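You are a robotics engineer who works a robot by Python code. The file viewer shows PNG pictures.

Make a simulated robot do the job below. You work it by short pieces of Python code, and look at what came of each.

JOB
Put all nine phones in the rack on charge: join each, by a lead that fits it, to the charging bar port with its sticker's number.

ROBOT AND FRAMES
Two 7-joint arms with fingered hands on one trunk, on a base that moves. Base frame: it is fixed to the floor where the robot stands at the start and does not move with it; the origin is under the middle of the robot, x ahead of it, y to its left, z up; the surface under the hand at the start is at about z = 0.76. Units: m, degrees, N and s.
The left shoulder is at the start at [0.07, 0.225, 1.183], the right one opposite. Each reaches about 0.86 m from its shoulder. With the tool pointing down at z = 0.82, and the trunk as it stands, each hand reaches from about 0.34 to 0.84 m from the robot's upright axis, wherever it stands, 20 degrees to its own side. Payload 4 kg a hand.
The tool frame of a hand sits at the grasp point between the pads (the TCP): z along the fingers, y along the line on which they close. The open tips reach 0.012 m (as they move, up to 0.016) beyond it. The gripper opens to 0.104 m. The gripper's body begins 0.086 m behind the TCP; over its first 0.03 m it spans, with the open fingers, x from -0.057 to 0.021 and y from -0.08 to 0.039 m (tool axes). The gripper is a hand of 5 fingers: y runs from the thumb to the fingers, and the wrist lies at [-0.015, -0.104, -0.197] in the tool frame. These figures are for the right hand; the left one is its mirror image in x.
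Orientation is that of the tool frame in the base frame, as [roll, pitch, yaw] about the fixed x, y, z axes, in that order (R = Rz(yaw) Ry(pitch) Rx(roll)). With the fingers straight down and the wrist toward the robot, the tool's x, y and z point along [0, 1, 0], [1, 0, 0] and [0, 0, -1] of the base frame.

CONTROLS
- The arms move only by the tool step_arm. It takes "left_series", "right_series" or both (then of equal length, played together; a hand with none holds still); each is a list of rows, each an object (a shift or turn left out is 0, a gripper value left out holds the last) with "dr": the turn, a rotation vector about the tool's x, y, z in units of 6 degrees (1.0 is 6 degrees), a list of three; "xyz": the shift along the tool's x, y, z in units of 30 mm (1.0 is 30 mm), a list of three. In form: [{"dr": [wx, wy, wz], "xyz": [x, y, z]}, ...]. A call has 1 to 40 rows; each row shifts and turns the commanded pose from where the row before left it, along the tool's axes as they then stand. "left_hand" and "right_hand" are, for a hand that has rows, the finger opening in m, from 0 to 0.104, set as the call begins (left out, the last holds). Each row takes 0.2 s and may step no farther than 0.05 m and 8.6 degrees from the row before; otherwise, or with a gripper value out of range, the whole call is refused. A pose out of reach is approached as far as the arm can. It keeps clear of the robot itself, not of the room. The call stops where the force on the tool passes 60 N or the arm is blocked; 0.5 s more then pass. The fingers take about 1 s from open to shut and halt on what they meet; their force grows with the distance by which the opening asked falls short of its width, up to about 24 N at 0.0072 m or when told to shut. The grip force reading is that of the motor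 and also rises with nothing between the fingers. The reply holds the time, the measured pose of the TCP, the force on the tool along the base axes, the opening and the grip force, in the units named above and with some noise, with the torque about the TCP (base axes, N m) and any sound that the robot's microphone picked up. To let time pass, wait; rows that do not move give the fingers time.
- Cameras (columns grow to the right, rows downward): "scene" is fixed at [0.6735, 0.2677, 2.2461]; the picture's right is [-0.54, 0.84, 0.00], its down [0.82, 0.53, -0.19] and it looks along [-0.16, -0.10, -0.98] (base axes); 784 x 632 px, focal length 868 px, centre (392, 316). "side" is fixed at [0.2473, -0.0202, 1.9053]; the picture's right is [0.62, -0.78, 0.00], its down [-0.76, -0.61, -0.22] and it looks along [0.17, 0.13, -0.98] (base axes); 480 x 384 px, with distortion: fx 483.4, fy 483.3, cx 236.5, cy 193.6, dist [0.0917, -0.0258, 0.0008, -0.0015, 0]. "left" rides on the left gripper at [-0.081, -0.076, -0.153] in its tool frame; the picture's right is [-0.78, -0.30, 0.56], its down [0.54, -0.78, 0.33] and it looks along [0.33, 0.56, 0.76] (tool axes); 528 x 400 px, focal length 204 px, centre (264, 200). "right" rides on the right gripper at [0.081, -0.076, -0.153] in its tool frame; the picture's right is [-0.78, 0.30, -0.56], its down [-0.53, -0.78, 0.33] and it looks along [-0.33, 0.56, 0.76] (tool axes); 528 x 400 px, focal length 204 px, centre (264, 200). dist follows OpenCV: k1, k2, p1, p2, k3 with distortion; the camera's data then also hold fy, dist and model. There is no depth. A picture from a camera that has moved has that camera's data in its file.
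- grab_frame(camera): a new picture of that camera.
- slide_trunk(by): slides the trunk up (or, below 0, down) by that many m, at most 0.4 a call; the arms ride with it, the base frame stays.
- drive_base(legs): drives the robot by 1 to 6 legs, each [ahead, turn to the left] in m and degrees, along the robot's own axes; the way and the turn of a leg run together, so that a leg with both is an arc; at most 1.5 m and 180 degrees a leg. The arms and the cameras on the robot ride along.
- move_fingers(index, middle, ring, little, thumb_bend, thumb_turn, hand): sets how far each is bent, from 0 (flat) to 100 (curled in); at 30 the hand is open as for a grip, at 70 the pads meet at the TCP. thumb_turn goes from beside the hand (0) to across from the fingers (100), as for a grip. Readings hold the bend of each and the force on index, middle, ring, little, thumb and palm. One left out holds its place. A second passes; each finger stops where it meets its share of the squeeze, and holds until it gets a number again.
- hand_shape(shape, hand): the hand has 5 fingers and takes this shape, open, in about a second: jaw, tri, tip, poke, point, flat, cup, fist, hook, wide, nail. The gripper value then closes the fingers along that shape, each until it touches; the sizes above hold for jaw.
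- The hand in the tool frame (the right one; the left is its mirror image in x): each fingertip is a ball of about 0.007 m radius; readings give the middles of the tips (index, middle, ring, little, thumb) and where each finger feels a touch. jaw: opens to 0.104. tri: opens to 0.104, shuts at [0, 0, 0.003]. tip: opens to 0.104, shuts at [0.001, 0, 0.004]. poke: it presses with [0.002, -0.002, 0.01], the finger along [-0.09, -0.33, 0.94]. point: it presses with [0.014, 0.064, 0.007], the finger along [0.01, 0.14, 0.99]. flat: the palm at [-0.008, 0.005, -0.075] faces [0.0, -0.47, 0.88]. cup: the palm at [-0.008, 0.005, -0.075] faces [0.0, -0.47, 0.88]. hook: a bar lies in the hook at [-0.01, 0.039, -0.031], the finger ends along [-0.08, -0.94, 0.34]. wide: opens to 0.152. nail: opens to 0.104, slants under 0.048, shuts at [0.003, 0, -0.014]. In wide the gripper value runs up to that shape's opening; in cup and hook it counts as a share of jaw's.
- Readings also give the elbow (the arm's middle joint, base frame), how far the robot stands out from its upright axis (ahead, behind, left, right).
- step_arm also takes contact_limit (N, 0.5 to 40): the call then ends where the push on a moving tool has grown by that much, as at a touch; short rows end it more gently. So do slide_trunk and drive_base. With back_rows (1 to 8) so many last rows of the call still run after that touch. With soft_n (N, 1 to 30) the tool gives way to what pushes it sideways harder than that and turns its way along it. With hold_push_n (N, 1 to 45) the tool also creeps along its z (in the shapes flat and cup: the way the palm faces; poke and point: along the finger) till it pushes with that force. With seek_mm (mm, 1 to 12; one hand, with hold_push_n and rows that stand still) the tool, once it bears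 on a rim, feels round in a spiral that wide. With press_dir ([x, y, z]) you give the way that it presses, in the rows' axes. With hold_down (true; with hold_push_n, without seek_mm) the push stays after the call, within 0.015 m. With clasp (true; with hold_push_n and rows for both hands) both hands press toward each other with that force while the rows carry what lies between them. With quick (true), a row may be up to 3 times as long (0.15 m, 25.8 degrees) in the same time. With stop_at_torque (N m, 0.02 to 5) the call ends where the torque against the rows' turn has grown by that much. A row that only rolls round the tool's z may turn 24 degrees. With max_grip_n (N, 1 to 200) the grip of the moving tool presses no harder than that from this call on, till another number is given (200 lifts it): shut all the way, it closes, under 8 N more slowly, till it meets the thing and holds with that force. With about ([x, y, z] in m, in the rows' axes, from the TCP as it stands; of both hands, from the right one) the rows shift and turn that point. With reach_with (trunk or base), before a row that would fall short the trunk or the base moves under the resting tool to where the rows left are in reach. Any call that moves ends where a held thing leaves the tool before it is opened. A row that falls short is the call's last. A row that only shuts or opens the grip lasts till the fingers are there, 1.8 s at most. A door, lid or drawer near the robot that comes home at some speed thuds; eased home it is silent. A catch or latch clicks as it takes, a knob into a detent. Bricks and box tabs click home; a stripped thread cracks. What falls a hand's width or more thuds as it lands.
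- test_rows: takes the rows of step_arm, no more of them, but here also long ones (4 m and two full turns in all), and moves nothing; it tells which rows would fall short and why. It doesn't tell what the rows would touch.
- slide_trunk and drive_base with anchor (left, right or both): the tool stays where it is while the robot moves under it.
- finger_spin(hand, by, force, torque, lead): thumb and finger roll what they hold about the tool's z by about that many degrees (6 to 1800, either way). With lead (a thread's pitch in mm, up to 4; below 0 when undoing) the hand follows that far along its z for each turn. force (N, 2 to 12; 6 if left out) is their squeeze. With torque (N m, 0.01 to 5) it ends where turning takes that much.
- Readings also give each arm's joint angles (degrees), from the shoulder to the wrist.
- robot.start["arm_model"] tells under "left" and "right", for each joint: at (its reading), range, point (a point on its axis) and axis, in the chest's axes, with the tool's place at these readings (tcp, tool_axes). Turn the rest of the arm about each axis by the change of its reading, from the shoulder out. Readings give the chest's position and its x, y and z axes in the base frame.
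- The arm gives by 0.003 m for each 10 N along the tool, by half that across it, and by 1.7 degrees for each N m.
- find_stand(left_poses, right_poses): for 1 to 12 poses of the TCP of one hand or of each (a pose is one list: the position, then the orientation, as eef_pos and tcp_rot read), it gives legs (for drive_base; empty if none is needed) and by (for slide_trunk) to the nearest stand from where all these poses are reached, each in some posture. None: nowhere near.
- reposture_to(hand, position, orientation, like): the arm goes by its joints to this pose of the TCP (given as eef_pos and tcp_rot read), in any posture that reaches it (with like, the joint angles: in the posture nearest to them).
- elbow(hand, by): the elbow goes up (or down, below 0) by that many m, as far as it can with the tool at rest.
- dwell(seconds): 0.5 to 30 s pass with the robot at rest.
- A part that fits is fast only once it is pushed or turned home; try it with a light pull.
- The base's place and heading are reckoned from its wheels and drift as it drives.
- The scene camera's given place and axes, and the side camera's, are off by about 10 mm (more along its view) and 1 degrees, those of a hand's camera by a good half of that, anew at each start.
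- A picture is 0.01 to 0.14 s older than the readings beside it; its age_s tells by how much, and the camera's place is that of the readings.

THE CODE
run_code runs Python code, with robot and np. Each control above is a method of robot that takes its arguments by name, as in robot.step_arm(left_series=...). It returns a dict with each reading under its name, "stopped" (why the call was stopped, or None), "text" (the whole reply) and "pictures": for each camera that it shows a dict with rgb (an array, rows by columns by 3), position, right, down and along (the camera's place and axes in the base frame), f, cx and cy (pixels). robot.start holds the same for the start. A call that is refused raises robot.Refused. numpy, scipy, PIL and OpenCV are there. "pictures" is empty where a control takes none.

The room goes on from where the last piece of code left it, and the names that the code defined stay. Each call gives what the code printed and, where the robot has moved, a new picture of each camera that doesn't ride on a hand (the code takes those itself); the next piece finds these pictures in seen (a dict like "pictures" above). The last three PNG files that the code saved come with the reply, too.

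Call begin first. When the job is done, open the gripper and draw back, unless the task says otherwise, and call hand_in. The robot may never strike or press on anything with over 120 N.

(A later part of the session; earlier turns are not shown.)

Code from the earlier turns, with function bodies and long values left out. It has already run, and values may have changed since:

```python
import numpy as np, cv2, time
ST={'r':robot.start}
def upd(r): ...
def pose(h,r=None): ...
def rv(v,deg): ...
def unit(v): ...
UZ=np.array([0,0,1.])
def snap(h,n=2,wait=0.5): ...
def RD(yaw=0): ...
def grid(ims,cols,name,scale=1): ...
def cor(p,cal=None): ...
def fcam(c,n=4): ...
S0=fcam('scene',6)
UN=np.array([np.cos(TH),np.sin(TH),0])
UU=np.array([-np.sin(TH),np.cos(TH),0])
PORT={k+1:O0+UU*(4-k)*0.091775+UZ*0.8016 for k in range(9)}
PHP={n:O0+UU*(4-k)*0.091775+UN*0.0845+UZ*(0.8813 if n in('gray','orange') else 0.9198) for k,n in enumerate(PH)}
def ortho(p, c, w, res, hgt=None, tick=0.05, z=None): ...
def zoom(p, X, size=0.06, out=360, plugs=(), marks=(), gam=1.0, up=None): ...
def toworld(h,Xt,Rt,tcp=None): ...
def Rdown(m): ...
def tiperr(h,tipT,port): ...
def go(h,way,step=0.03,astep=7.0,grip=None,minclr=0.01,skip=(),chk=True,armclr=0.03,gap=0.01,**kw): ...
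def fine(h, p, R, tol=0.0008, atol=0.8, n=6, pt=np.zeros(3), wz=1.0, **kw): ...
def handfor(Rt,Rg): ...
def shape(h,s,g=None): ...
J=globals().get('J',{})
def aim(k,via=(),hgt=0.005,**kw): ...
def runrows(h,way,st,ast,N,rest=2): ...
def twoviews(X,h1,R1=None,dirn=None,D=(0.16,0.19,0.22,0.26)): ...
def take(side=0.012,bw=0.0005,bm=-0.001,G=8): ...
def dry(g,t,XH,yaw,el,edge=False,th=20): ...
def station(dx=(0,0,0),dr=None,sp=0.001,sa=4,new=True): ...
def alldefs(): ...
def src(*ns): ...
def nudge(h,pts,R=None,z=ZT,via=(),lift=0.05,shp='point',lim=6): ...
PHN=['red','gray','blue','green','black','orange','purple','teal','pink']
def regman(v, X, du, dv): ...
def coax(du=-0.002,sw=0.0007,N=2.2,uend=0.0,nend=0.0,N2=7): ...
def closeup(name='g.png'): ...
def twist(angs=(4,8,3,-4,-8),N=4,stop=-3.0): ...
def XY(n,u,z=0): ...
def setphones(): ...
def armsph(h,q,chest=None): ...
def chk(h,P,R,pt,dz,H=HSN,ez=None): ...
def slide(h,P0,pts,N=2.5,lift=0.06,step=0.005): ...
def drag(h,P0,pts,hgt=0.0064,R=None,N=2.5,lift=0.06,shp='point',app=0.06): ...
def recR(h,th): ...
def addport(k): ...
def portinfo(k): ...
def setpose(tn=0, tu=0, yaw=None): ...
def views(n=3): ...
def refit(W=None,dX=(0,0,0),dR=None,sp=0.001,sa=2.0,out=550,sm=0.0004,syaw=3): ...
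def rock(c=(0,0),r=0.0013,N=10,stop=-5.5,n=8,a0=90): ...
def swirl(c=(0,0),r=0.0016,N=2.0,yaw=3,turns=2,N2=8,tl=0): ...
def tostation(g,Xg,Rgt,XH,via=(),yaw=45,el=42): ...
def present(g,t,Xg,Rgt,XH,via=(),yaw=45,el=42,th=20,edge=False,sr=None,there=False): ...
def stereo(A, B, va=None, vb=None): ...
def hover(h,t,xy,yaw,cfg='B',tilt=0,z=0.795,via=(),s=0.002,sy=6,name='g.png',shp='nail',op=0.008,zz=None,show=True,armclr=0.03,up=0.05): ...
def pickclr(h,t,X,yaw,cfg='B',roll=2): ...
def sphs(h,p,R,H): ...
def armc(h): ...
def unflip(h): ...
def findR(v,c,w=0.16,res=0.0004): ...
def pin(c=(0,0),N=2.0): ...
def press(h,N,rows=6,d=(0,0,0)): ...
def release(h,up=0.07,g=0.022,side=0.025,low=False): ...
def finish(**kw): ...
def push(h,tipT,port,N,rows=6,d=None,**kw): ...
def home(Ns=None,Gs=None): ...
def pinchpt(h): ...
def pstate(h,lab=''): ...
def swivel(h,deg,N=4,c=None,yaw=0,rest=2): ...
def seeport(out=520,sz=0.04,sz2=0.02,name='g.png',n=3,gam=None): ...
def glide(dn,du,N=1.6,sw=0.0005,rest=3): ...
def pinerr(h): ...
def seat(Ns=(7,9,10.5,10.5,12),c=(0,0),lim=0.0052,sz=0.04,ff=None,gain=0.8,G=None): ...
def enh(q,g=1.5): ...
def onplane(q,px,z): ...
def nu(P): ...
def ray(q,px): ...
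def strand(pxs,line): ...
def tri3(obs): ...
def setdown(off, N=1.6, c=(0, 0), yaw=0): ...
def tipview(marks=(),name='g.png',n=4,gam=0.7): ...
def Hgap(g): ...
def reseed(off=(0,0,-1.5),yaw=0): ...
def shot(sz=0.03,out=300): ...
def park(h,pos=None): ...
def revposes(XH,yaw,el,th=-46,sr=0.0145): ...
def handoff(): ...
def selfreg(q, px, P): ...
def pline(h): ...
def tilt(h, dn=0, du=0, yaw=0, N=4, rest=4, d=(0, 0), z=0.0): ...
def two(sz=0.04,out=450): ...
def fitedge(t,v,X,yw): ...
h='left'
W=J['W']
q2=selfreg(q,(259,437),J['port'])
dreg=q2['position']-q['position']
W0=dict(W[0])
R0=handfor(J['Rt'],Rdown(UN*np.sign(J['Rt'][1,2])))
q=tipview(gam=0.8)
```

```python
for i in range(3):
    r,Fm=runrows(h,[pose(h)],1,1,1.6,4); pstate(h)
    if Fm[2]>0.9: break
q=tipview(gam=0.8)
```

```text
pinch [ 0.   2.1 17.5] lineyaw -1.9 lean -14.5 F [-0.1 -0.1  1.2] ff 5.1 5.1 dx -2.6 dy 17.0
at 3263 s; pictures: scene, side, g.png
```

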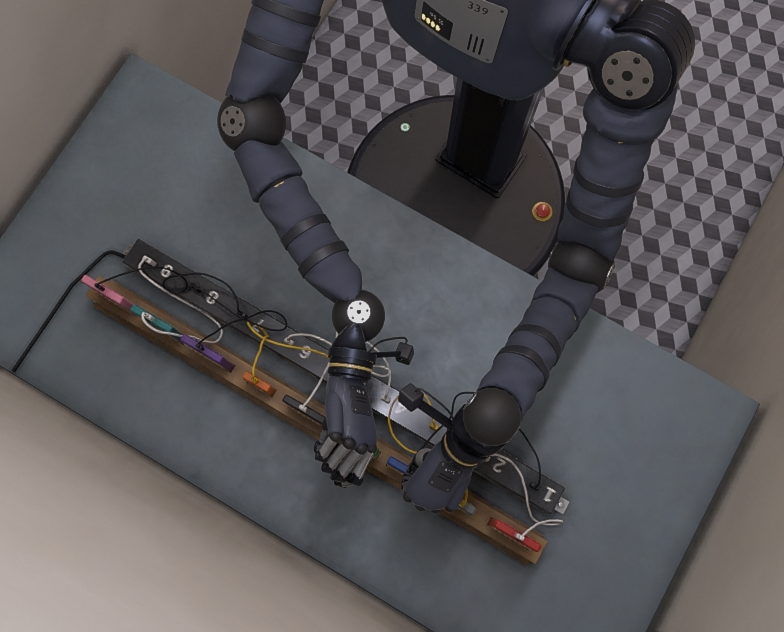

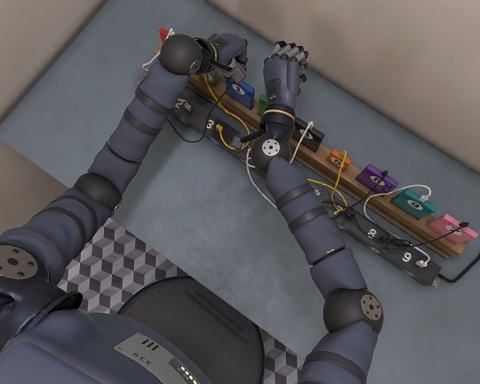

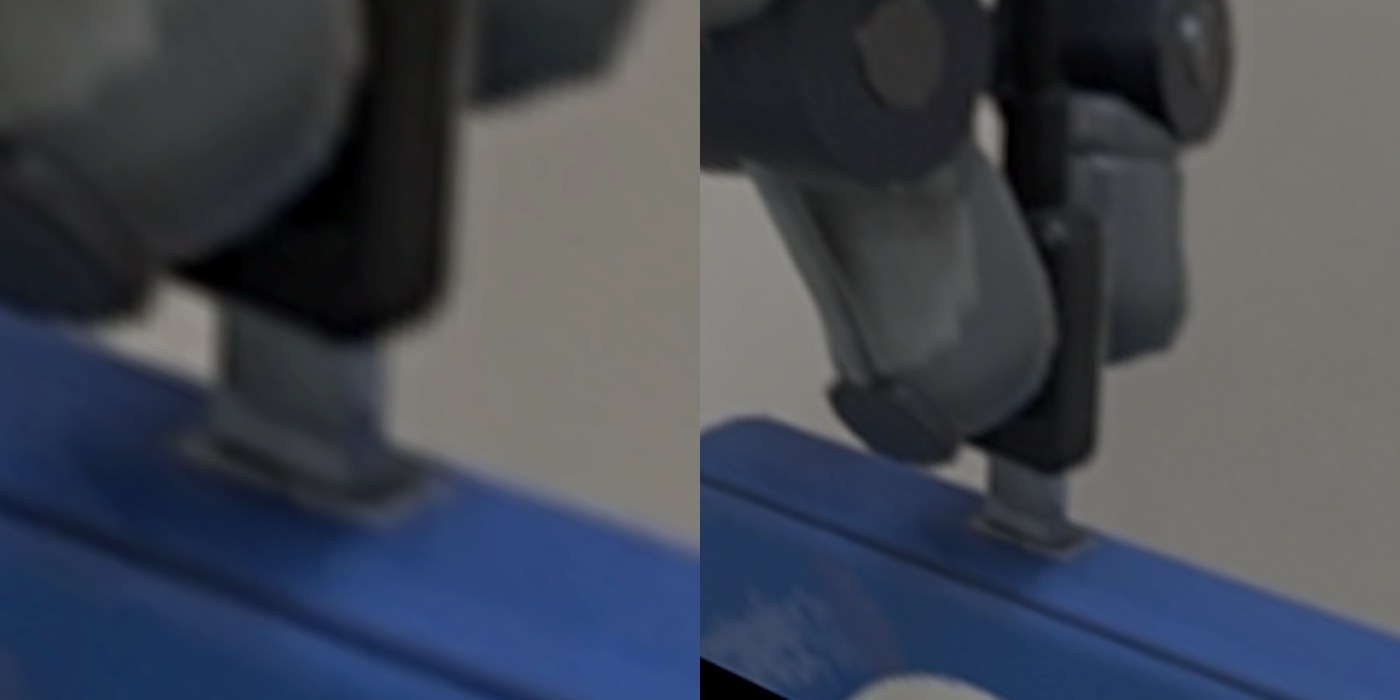

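```python
r=glide(-0.0005,-0.0012,N=1.3,sw=0.0004,rest=3)
q=tipview(gam=0.8)
```

```text
glide tip [-0.1 -0.2  0.4]
 pinch [-0.4  0.8 16.7] lineyaw -1.9 lean -14.5 F [ 0.1 -0.1  1.2] ff 5.1 5.0 dx -2.6 dy 17.0
at 3269 s; pictures: scene, side, g.png
```

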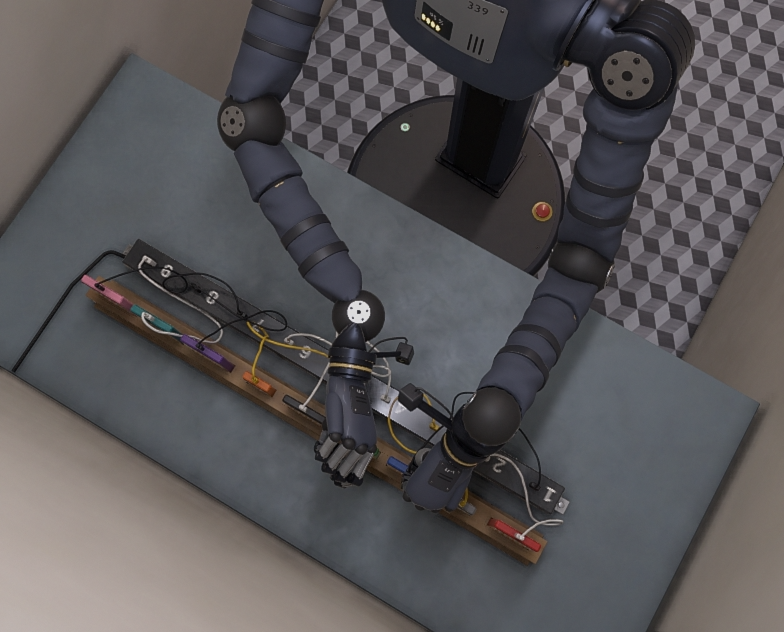

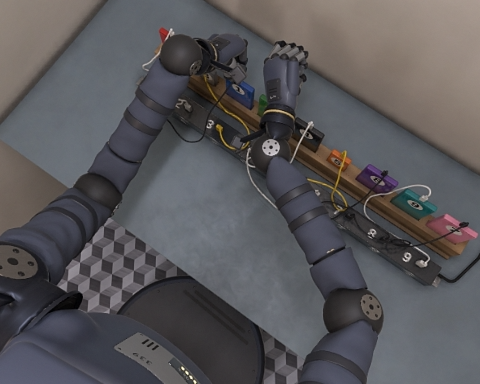

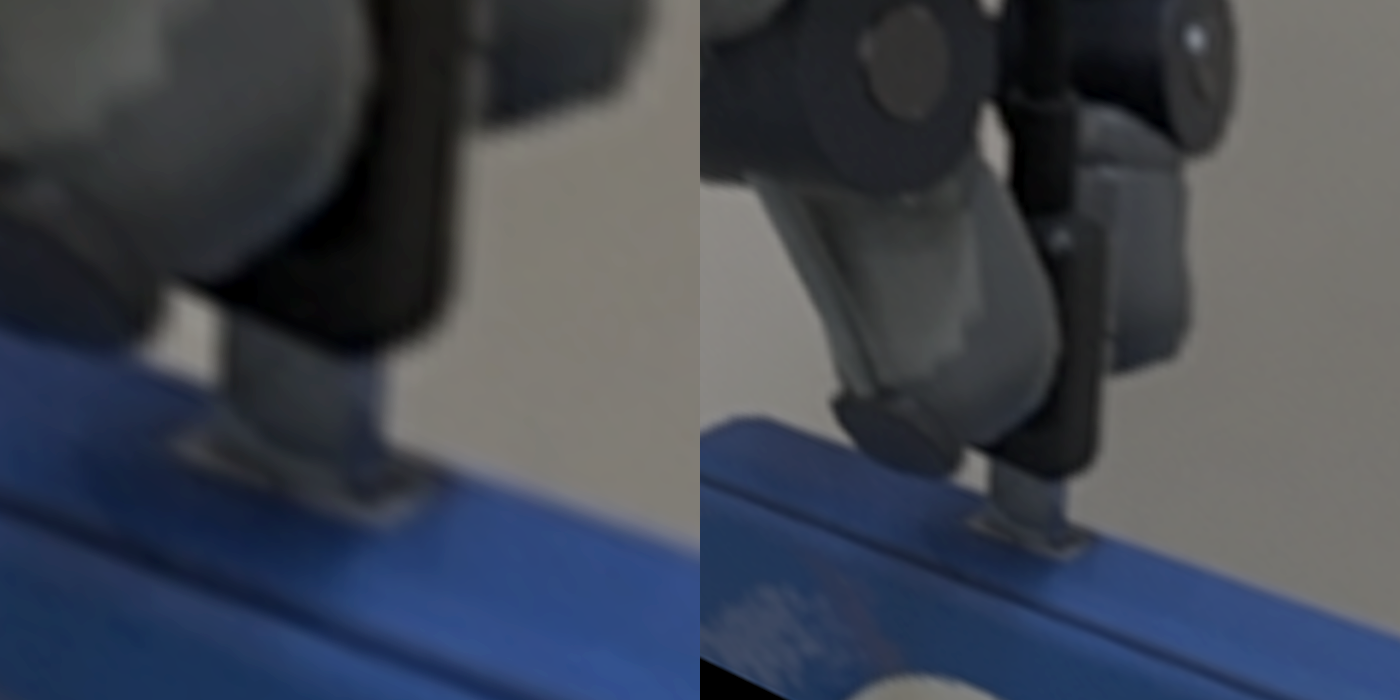

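```python
r,Fm=runrows(h,[pose(h)],1,1,3.5,6); pstate(h)
q=tipview(gam=0.8)
```

```text
pinch [ 0.8  0.3 15.1] lineyaw -0.8 lean -14.4 F [-0.1 -0.1  2.8] ff 9.3 9.4 dx -1.7 dy 15.6
at 3270 s; pictures: scene, side, g.png
```

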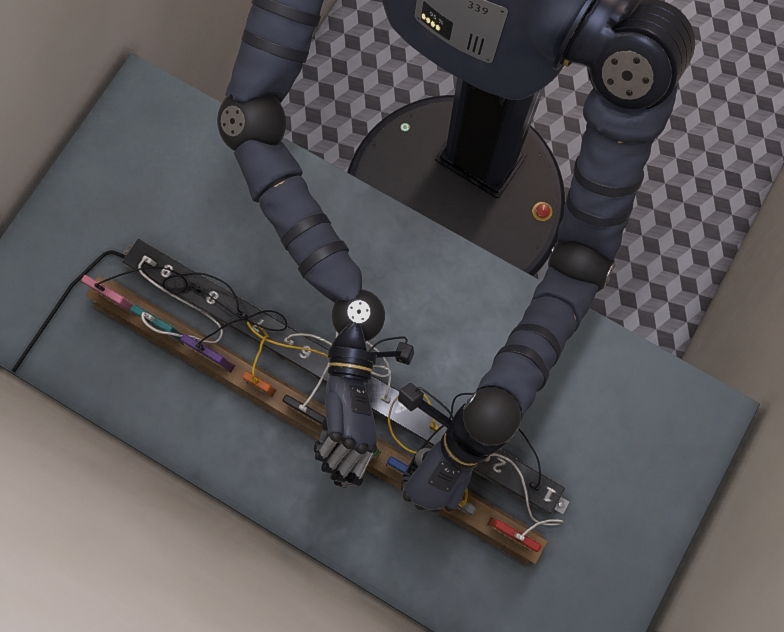

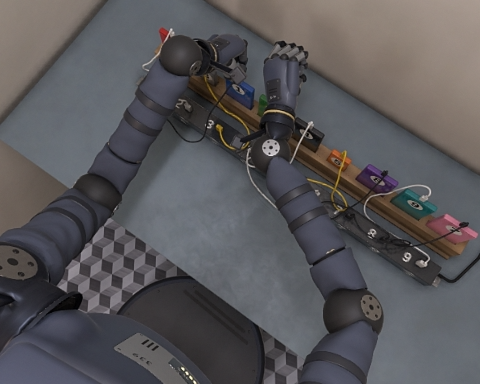

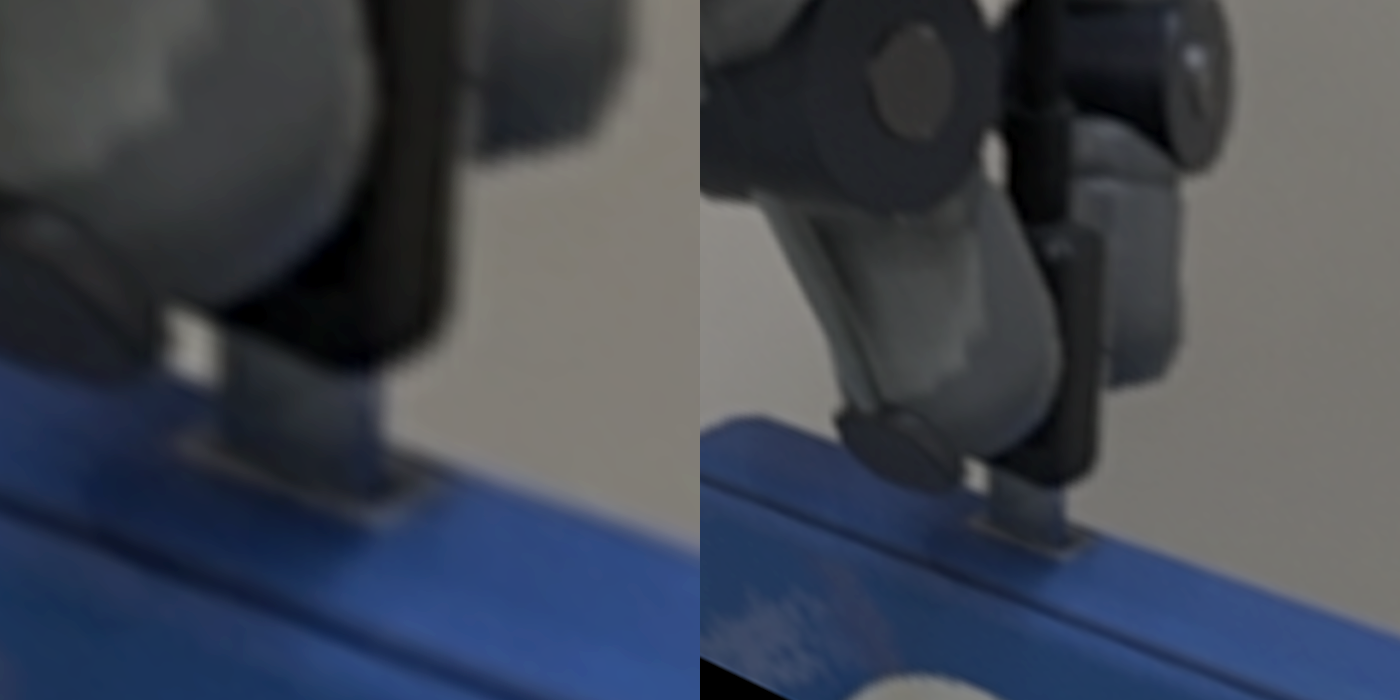

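```python
ok=seat((5.5,7.5,9,10.5,11.5),c=(0.4,0.6),gain=0.5,lim=0.006)
```

```text
push 5.5 err [ 0.6 -1.  -1.6] F(n,u,z) [-0.2 -0.1  4.6] ff 9.4 9.7 dx -1.7 heard None 
5.5 pinch [ 0.9  0.3 14.6] lineyaw -0.8 lean -14.4 F [-0.2 -0.1  4.6] ff 9.4 9.7 dx -1.7 dy 15.6  
push 7.5 err [-0.3 -0.7 -2.2] F(n,u,z) [-0.1 -0.6  6.8] ff 10.0 9.8 dx -1.7 heard None 
7.5 pinch [-0.1  0.5 14. ] lineyaw -0.7 lean -14.5 F [-0.1 -0.6  6.8] ff 10.0 9.8 dx -1.7 dy 15.6  
push 9 err [ 0.5 -0.9 -4.9] F(n,u,z) [-0.4 -0.6  7.8] ff 10.0 10.5 dx -1.7 heard None 
9 pinch [ 0.7  0.4 11.3] lineyaw -0.7 lean -14.5 F [-0.4 -0.6  7.8] ff 10.0 10.5 dx -1.7 dy 15.6  
push 10.5 err [ 0.6 -1.4 -6.8] F(n,u,z) [ 0.2 -0.3  7.9] ff 10.5 9.9 dx -1.7 heard snap 
10.5 pinch [ 0.8 -0.1  9.4] lineyaw -0.7 lean -14.6 F [ 0.2 -0.3  7.9] ff 10.5 9.9 dx -1.7 dy 15.6 snap 
push 2 err [-0.7 -0.7 -5.9] F(n,u,z) [0.  0.  3.6] ff 8.3 8.1 dx -2.2 heard None 
 pinch [-0.6 -0.1 10.5] lineyaw -0.6 lean -14.4 F [0.  0.  3.6] ff 8.3 8.1 dx -2.2 dy 17.8  
SNAPPED
at 3279 s; pictures: scene, side, g.png
```

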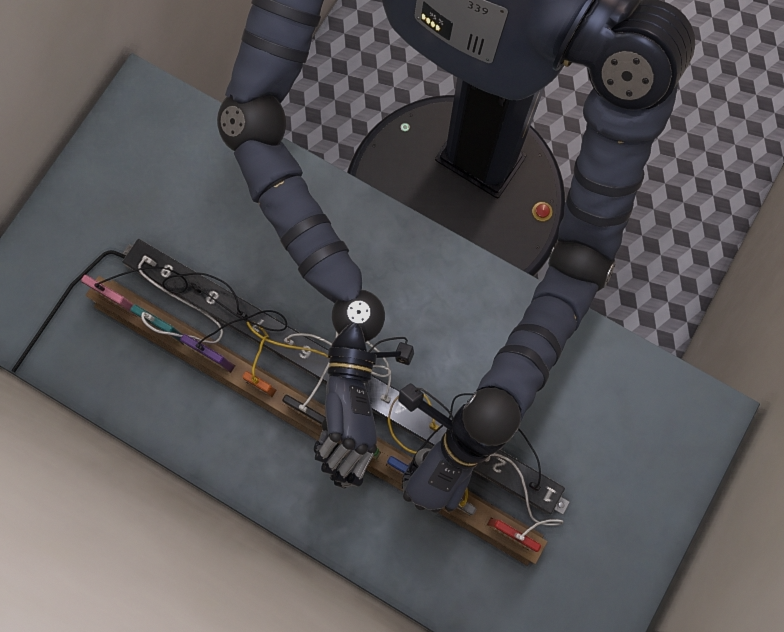

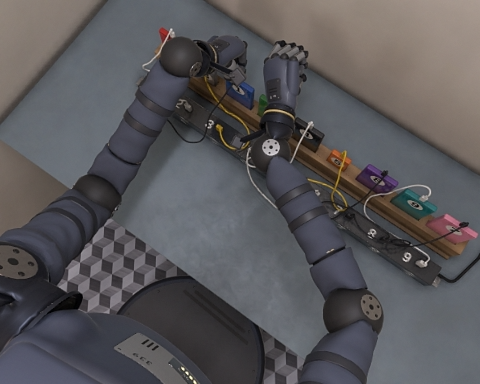

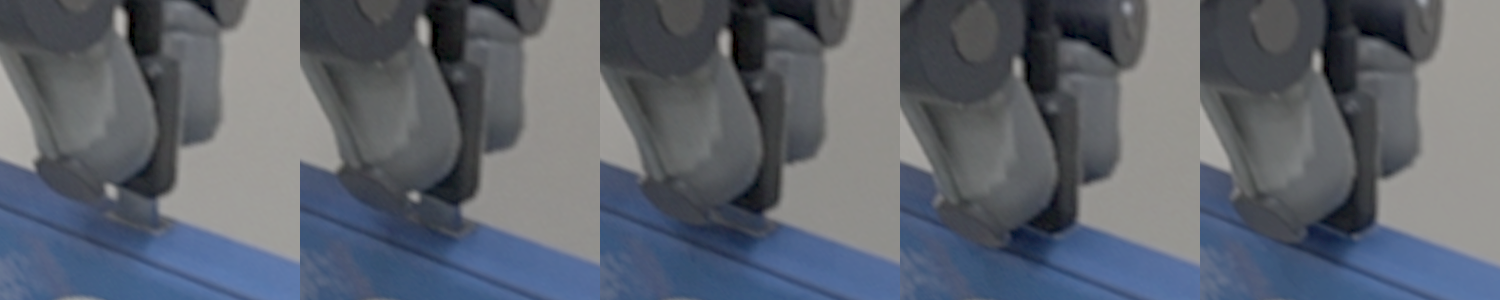

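```python
finish(side=0.018)
grid([J.pop('last'),ortho(cor(fcam('scene',3)),np.array([0.56,0.08,0.82]),1.0,0.0008,0.32)],2,'g.png')
```

```text
released None [1.1, -0.8, -0.2] [0.1, 0.0, 0.1, 0.0, 0.1, 0.1] None
at 3298 s; pictures: scene, side
```

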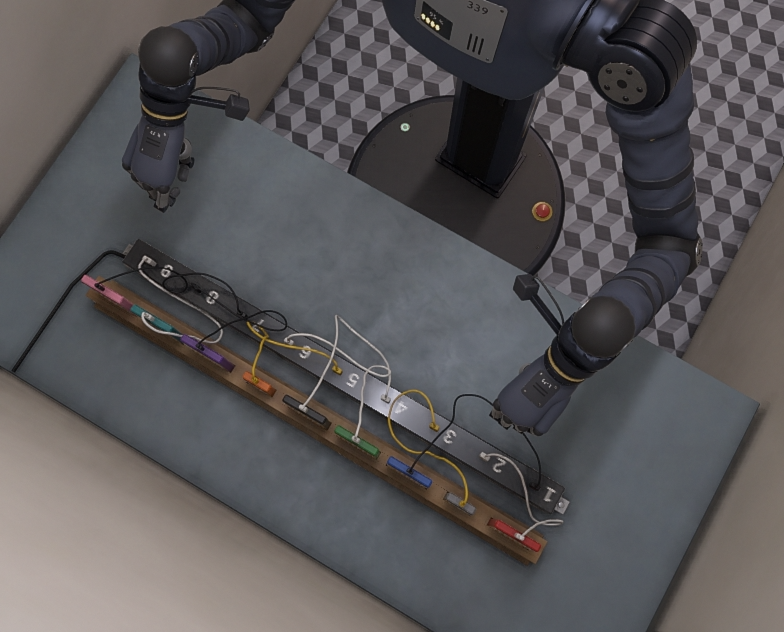

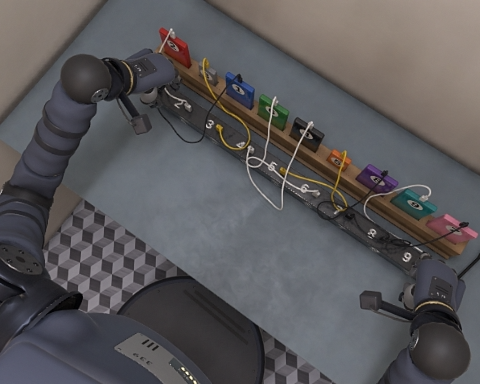

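```python
VW={}
Rv=rv([0,1,0],-15)@RD(0)
shape('left','tip',0.024); shape('right','tip',0.024)
go('left',[(np.array([0.39,0.42,1.0]),RD(0)),(np.array([0.39,0.50,0.85]),Rv)],step=0.03)
for k,y in ((1,0.50),(2,0.42),(3,0.33),(4,0.24),(5,0.16)):
    go('left',[(np.array([0.39,y,0.85]),Rv)],step=0.025); VW[k]=cor(snap('left',6))
go('left',[(np.array([0.37,0.30,0.90]),Rv),(np.array([0.38,0.36,1.0]),RD(-10))],step=0.03)
go('right',[(np.array([0.42,-0.28,1.0]),RD(5)),(np.array([0.42,-0.34,0.85]),Rv)],step=0.03)
for k,y in ((9,-0.34),(8,-0.27),(7,-0.18),(6,-0.09)):
    go('right',[(np.array([0.42 if k>6 else 0.41,y,0.85]),Rv)],step=0.025); VW[k]=cor(snap('right',6))
go('right',[(np.array([0.39,-0.18,0.92]),Rv),(np.array([0.40,-0.24,1.0]),RD(10))],step=0.03)
def lab(q,s):
    im=q['rgb'].copy(); cv2.putText(im,s,(4,16),0,0.55,(0,255,0),1); return im
grid([lab(zoom(VW[k],PORT[k]+UZ*0.012,0.075,300,marks=[PORT[k]],gam=0.7),'port %d'%k) for k in range(1,10)],5,'g1.png')
grid([lab(zoom(VW[k],PHP[PHN[k-1]]-UZ*0.005,0.09,300,gam=0.75),PHN[k-1]) for k in range(1,10)],5,'g2.png')
```

```text
Traceback (most recent call last):
  File "code409", line 11, in <module>
    go('right',[(np.array([0.39,-0.18,0.92]),Rv),(np.array([0.40,-0.24,1.0]),RD(10))],step=0.03)
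    ~~^^^^^^^^^^^^^^^^^^^^^^^^^^^^^^^^^^^^^^^^^^^^^^^^^^^^^^^^^^^^^^^^^^^^^^^^^^^^^^^^^^^^^^^^^^
RuntimeError: right hand would fall short: row 6 (row 6: joint 4 at its end (1 is at the shoulder); short by 0.009 m and 1.0 degrees; another posture of the arm reaches the last pose; with reach_with the robot looks for a place from which the rows are in reach)
at 3323 s; pictures: scene, side
```

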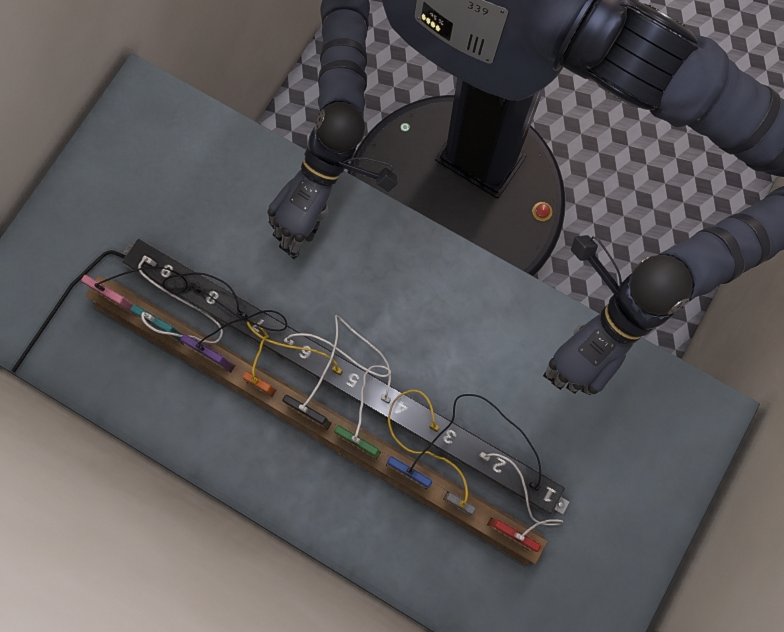

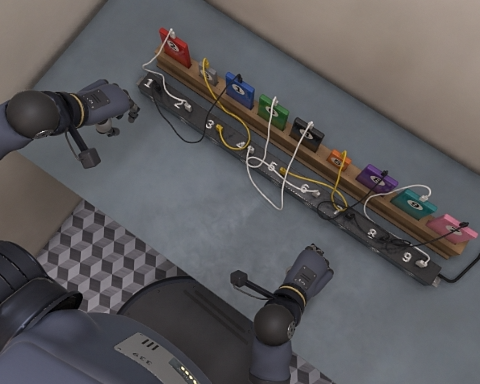

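```python
go('right',[(np.array([0.41,-0.17,0.90]),RD(5)),(np.array([0.42,-0.24,0.96]),RD(10))],step=0.03)
def lab(q,s):
    im=q['rgb'].copy(); cv2.putText(im,s,(4,16),0,0.55,(0,255,0),1); return im
grid([lab(zoom(VW[k],PORT[k]+UZ*0.012,0.075,300,marks=[PORT[k]],gam=0.7),'port %d'%k) for k in range(1,10)],5,'g1.png')
grid([lab(zoom(VW[k],PHP[PHN[k-1]]-UZ*0.005,0.09,300,gam=0.75),PHN[k-1]) for k in range(1,10)],5,'g2.png')
```

```text
at 3326 s; pictures: scene, side, g1.png, g2.png
```

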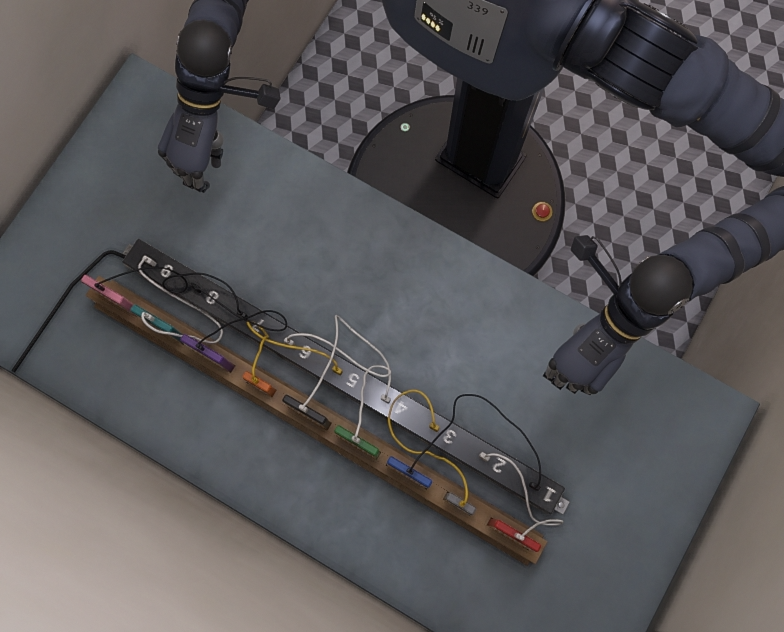

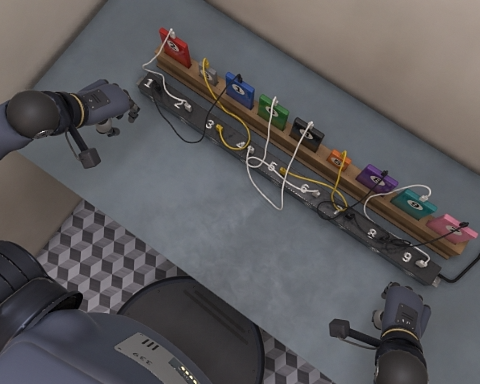

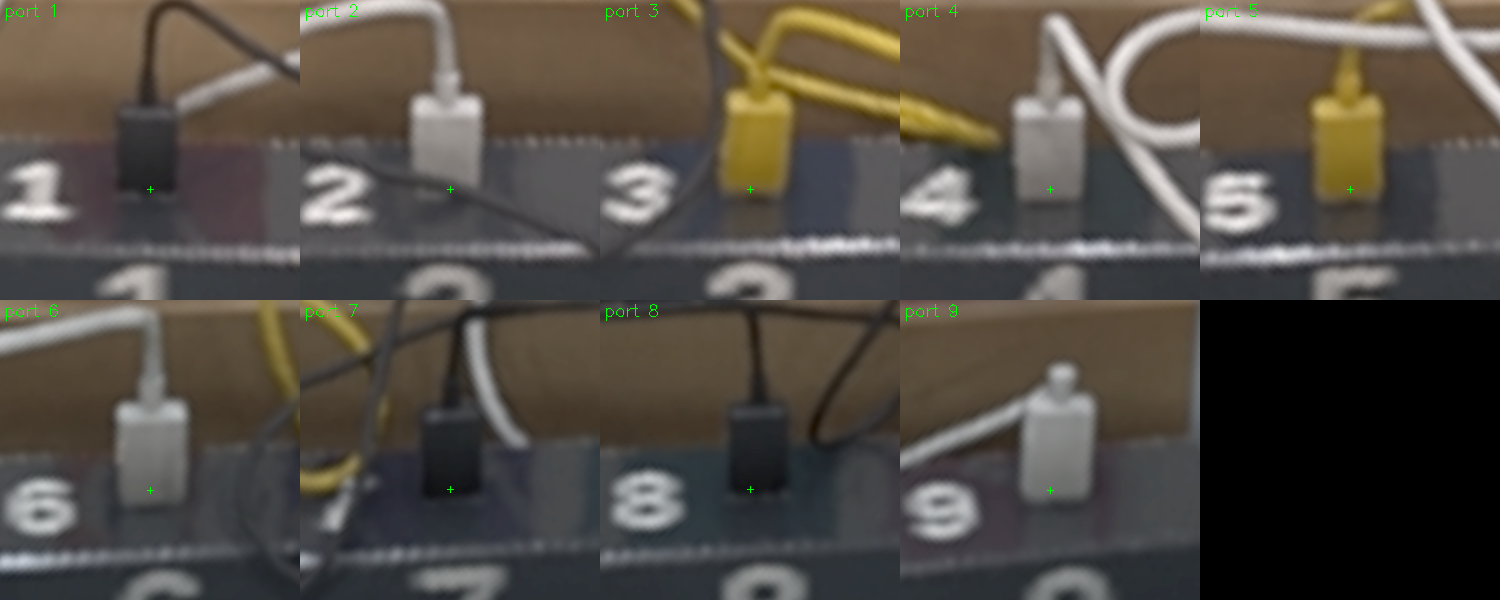

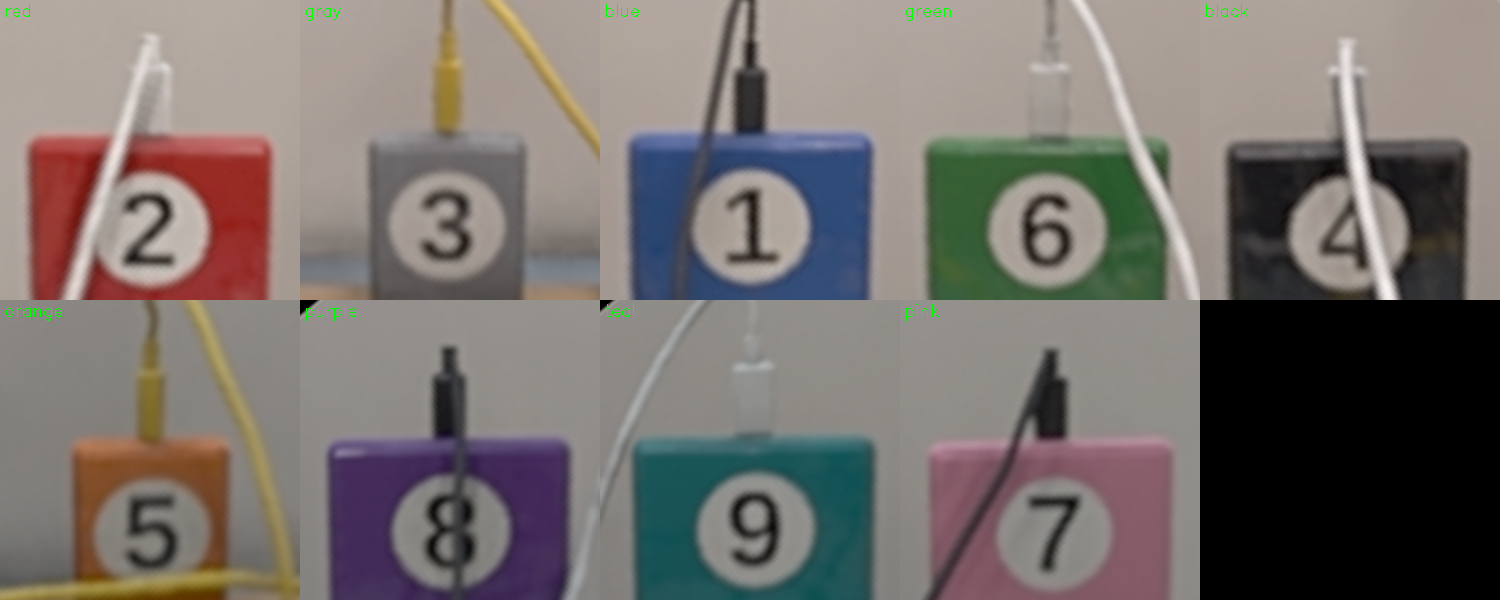

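```python
try: go('right',[(np.array([0.41,-0.28,0.99]),RD(10))],step=0.02)
except RuntimeError as e: print(e)
upd(robot.step_arm(left_series=[{}]*5,right_series=[{}]*5,left_hand=0.09,right_hand=0.09,max_grip_n=200))
r=upd(robot.dwell(seconds=5)); print(r.get('heard'),r['left_finger_gap'],r['right_finger_gap'],r['left_mean force'],r['right_mean force'],r['left_eef_pos'],r['right_eef_pos'])
c_=np.array([0.56,0.08,0.83])
grid([ortho(cor(fcam('scene',6)),c_,0.96,0.0007,0.28),ortho(cor(S0),c_,0.96,0.0007,0.28)],1,'g.png')
```

```text
None 0.0916 0.0897 [0.03, -0.02, 0.0] [0.04, -0.03, 0.0] [0.3795, 0.3619, 1.0005] [0.4119, -0.2797, 0.9897]
at 3333 s; pictures: scene, side, g.png
```

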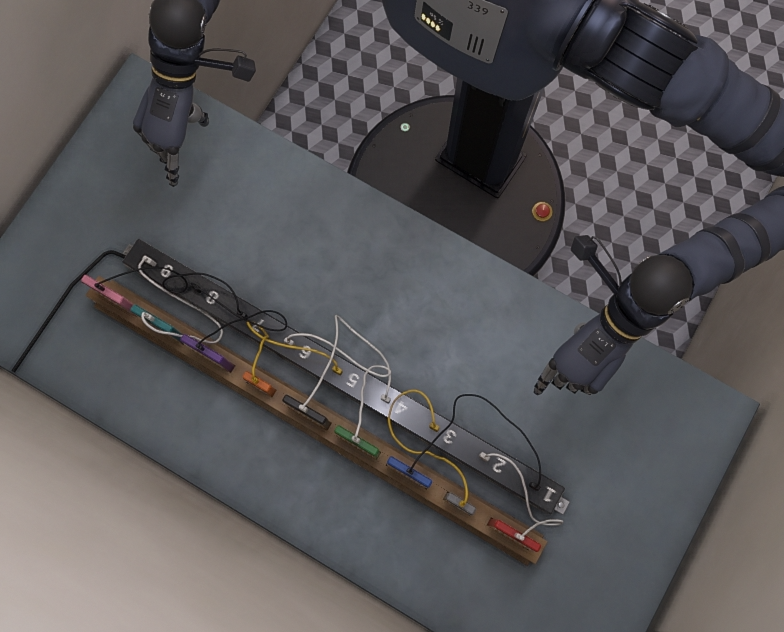

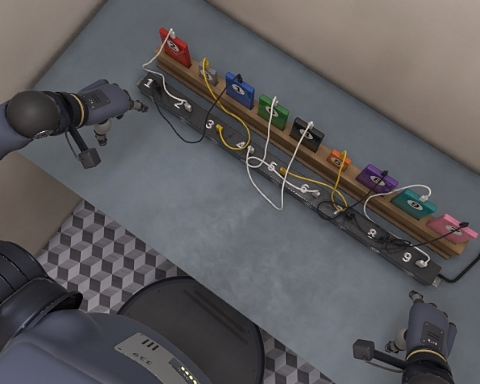

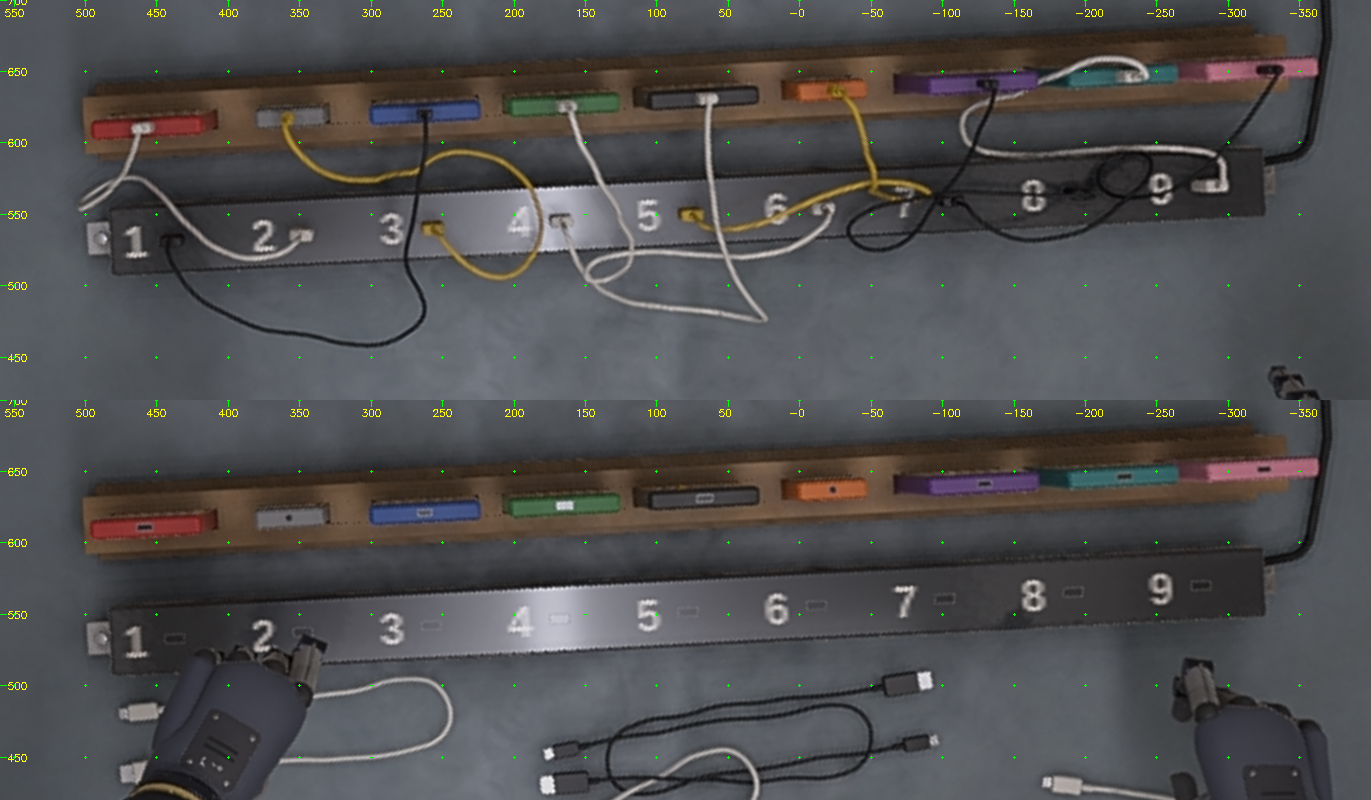

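Request:
hand_in()

```text
Handed in.
```

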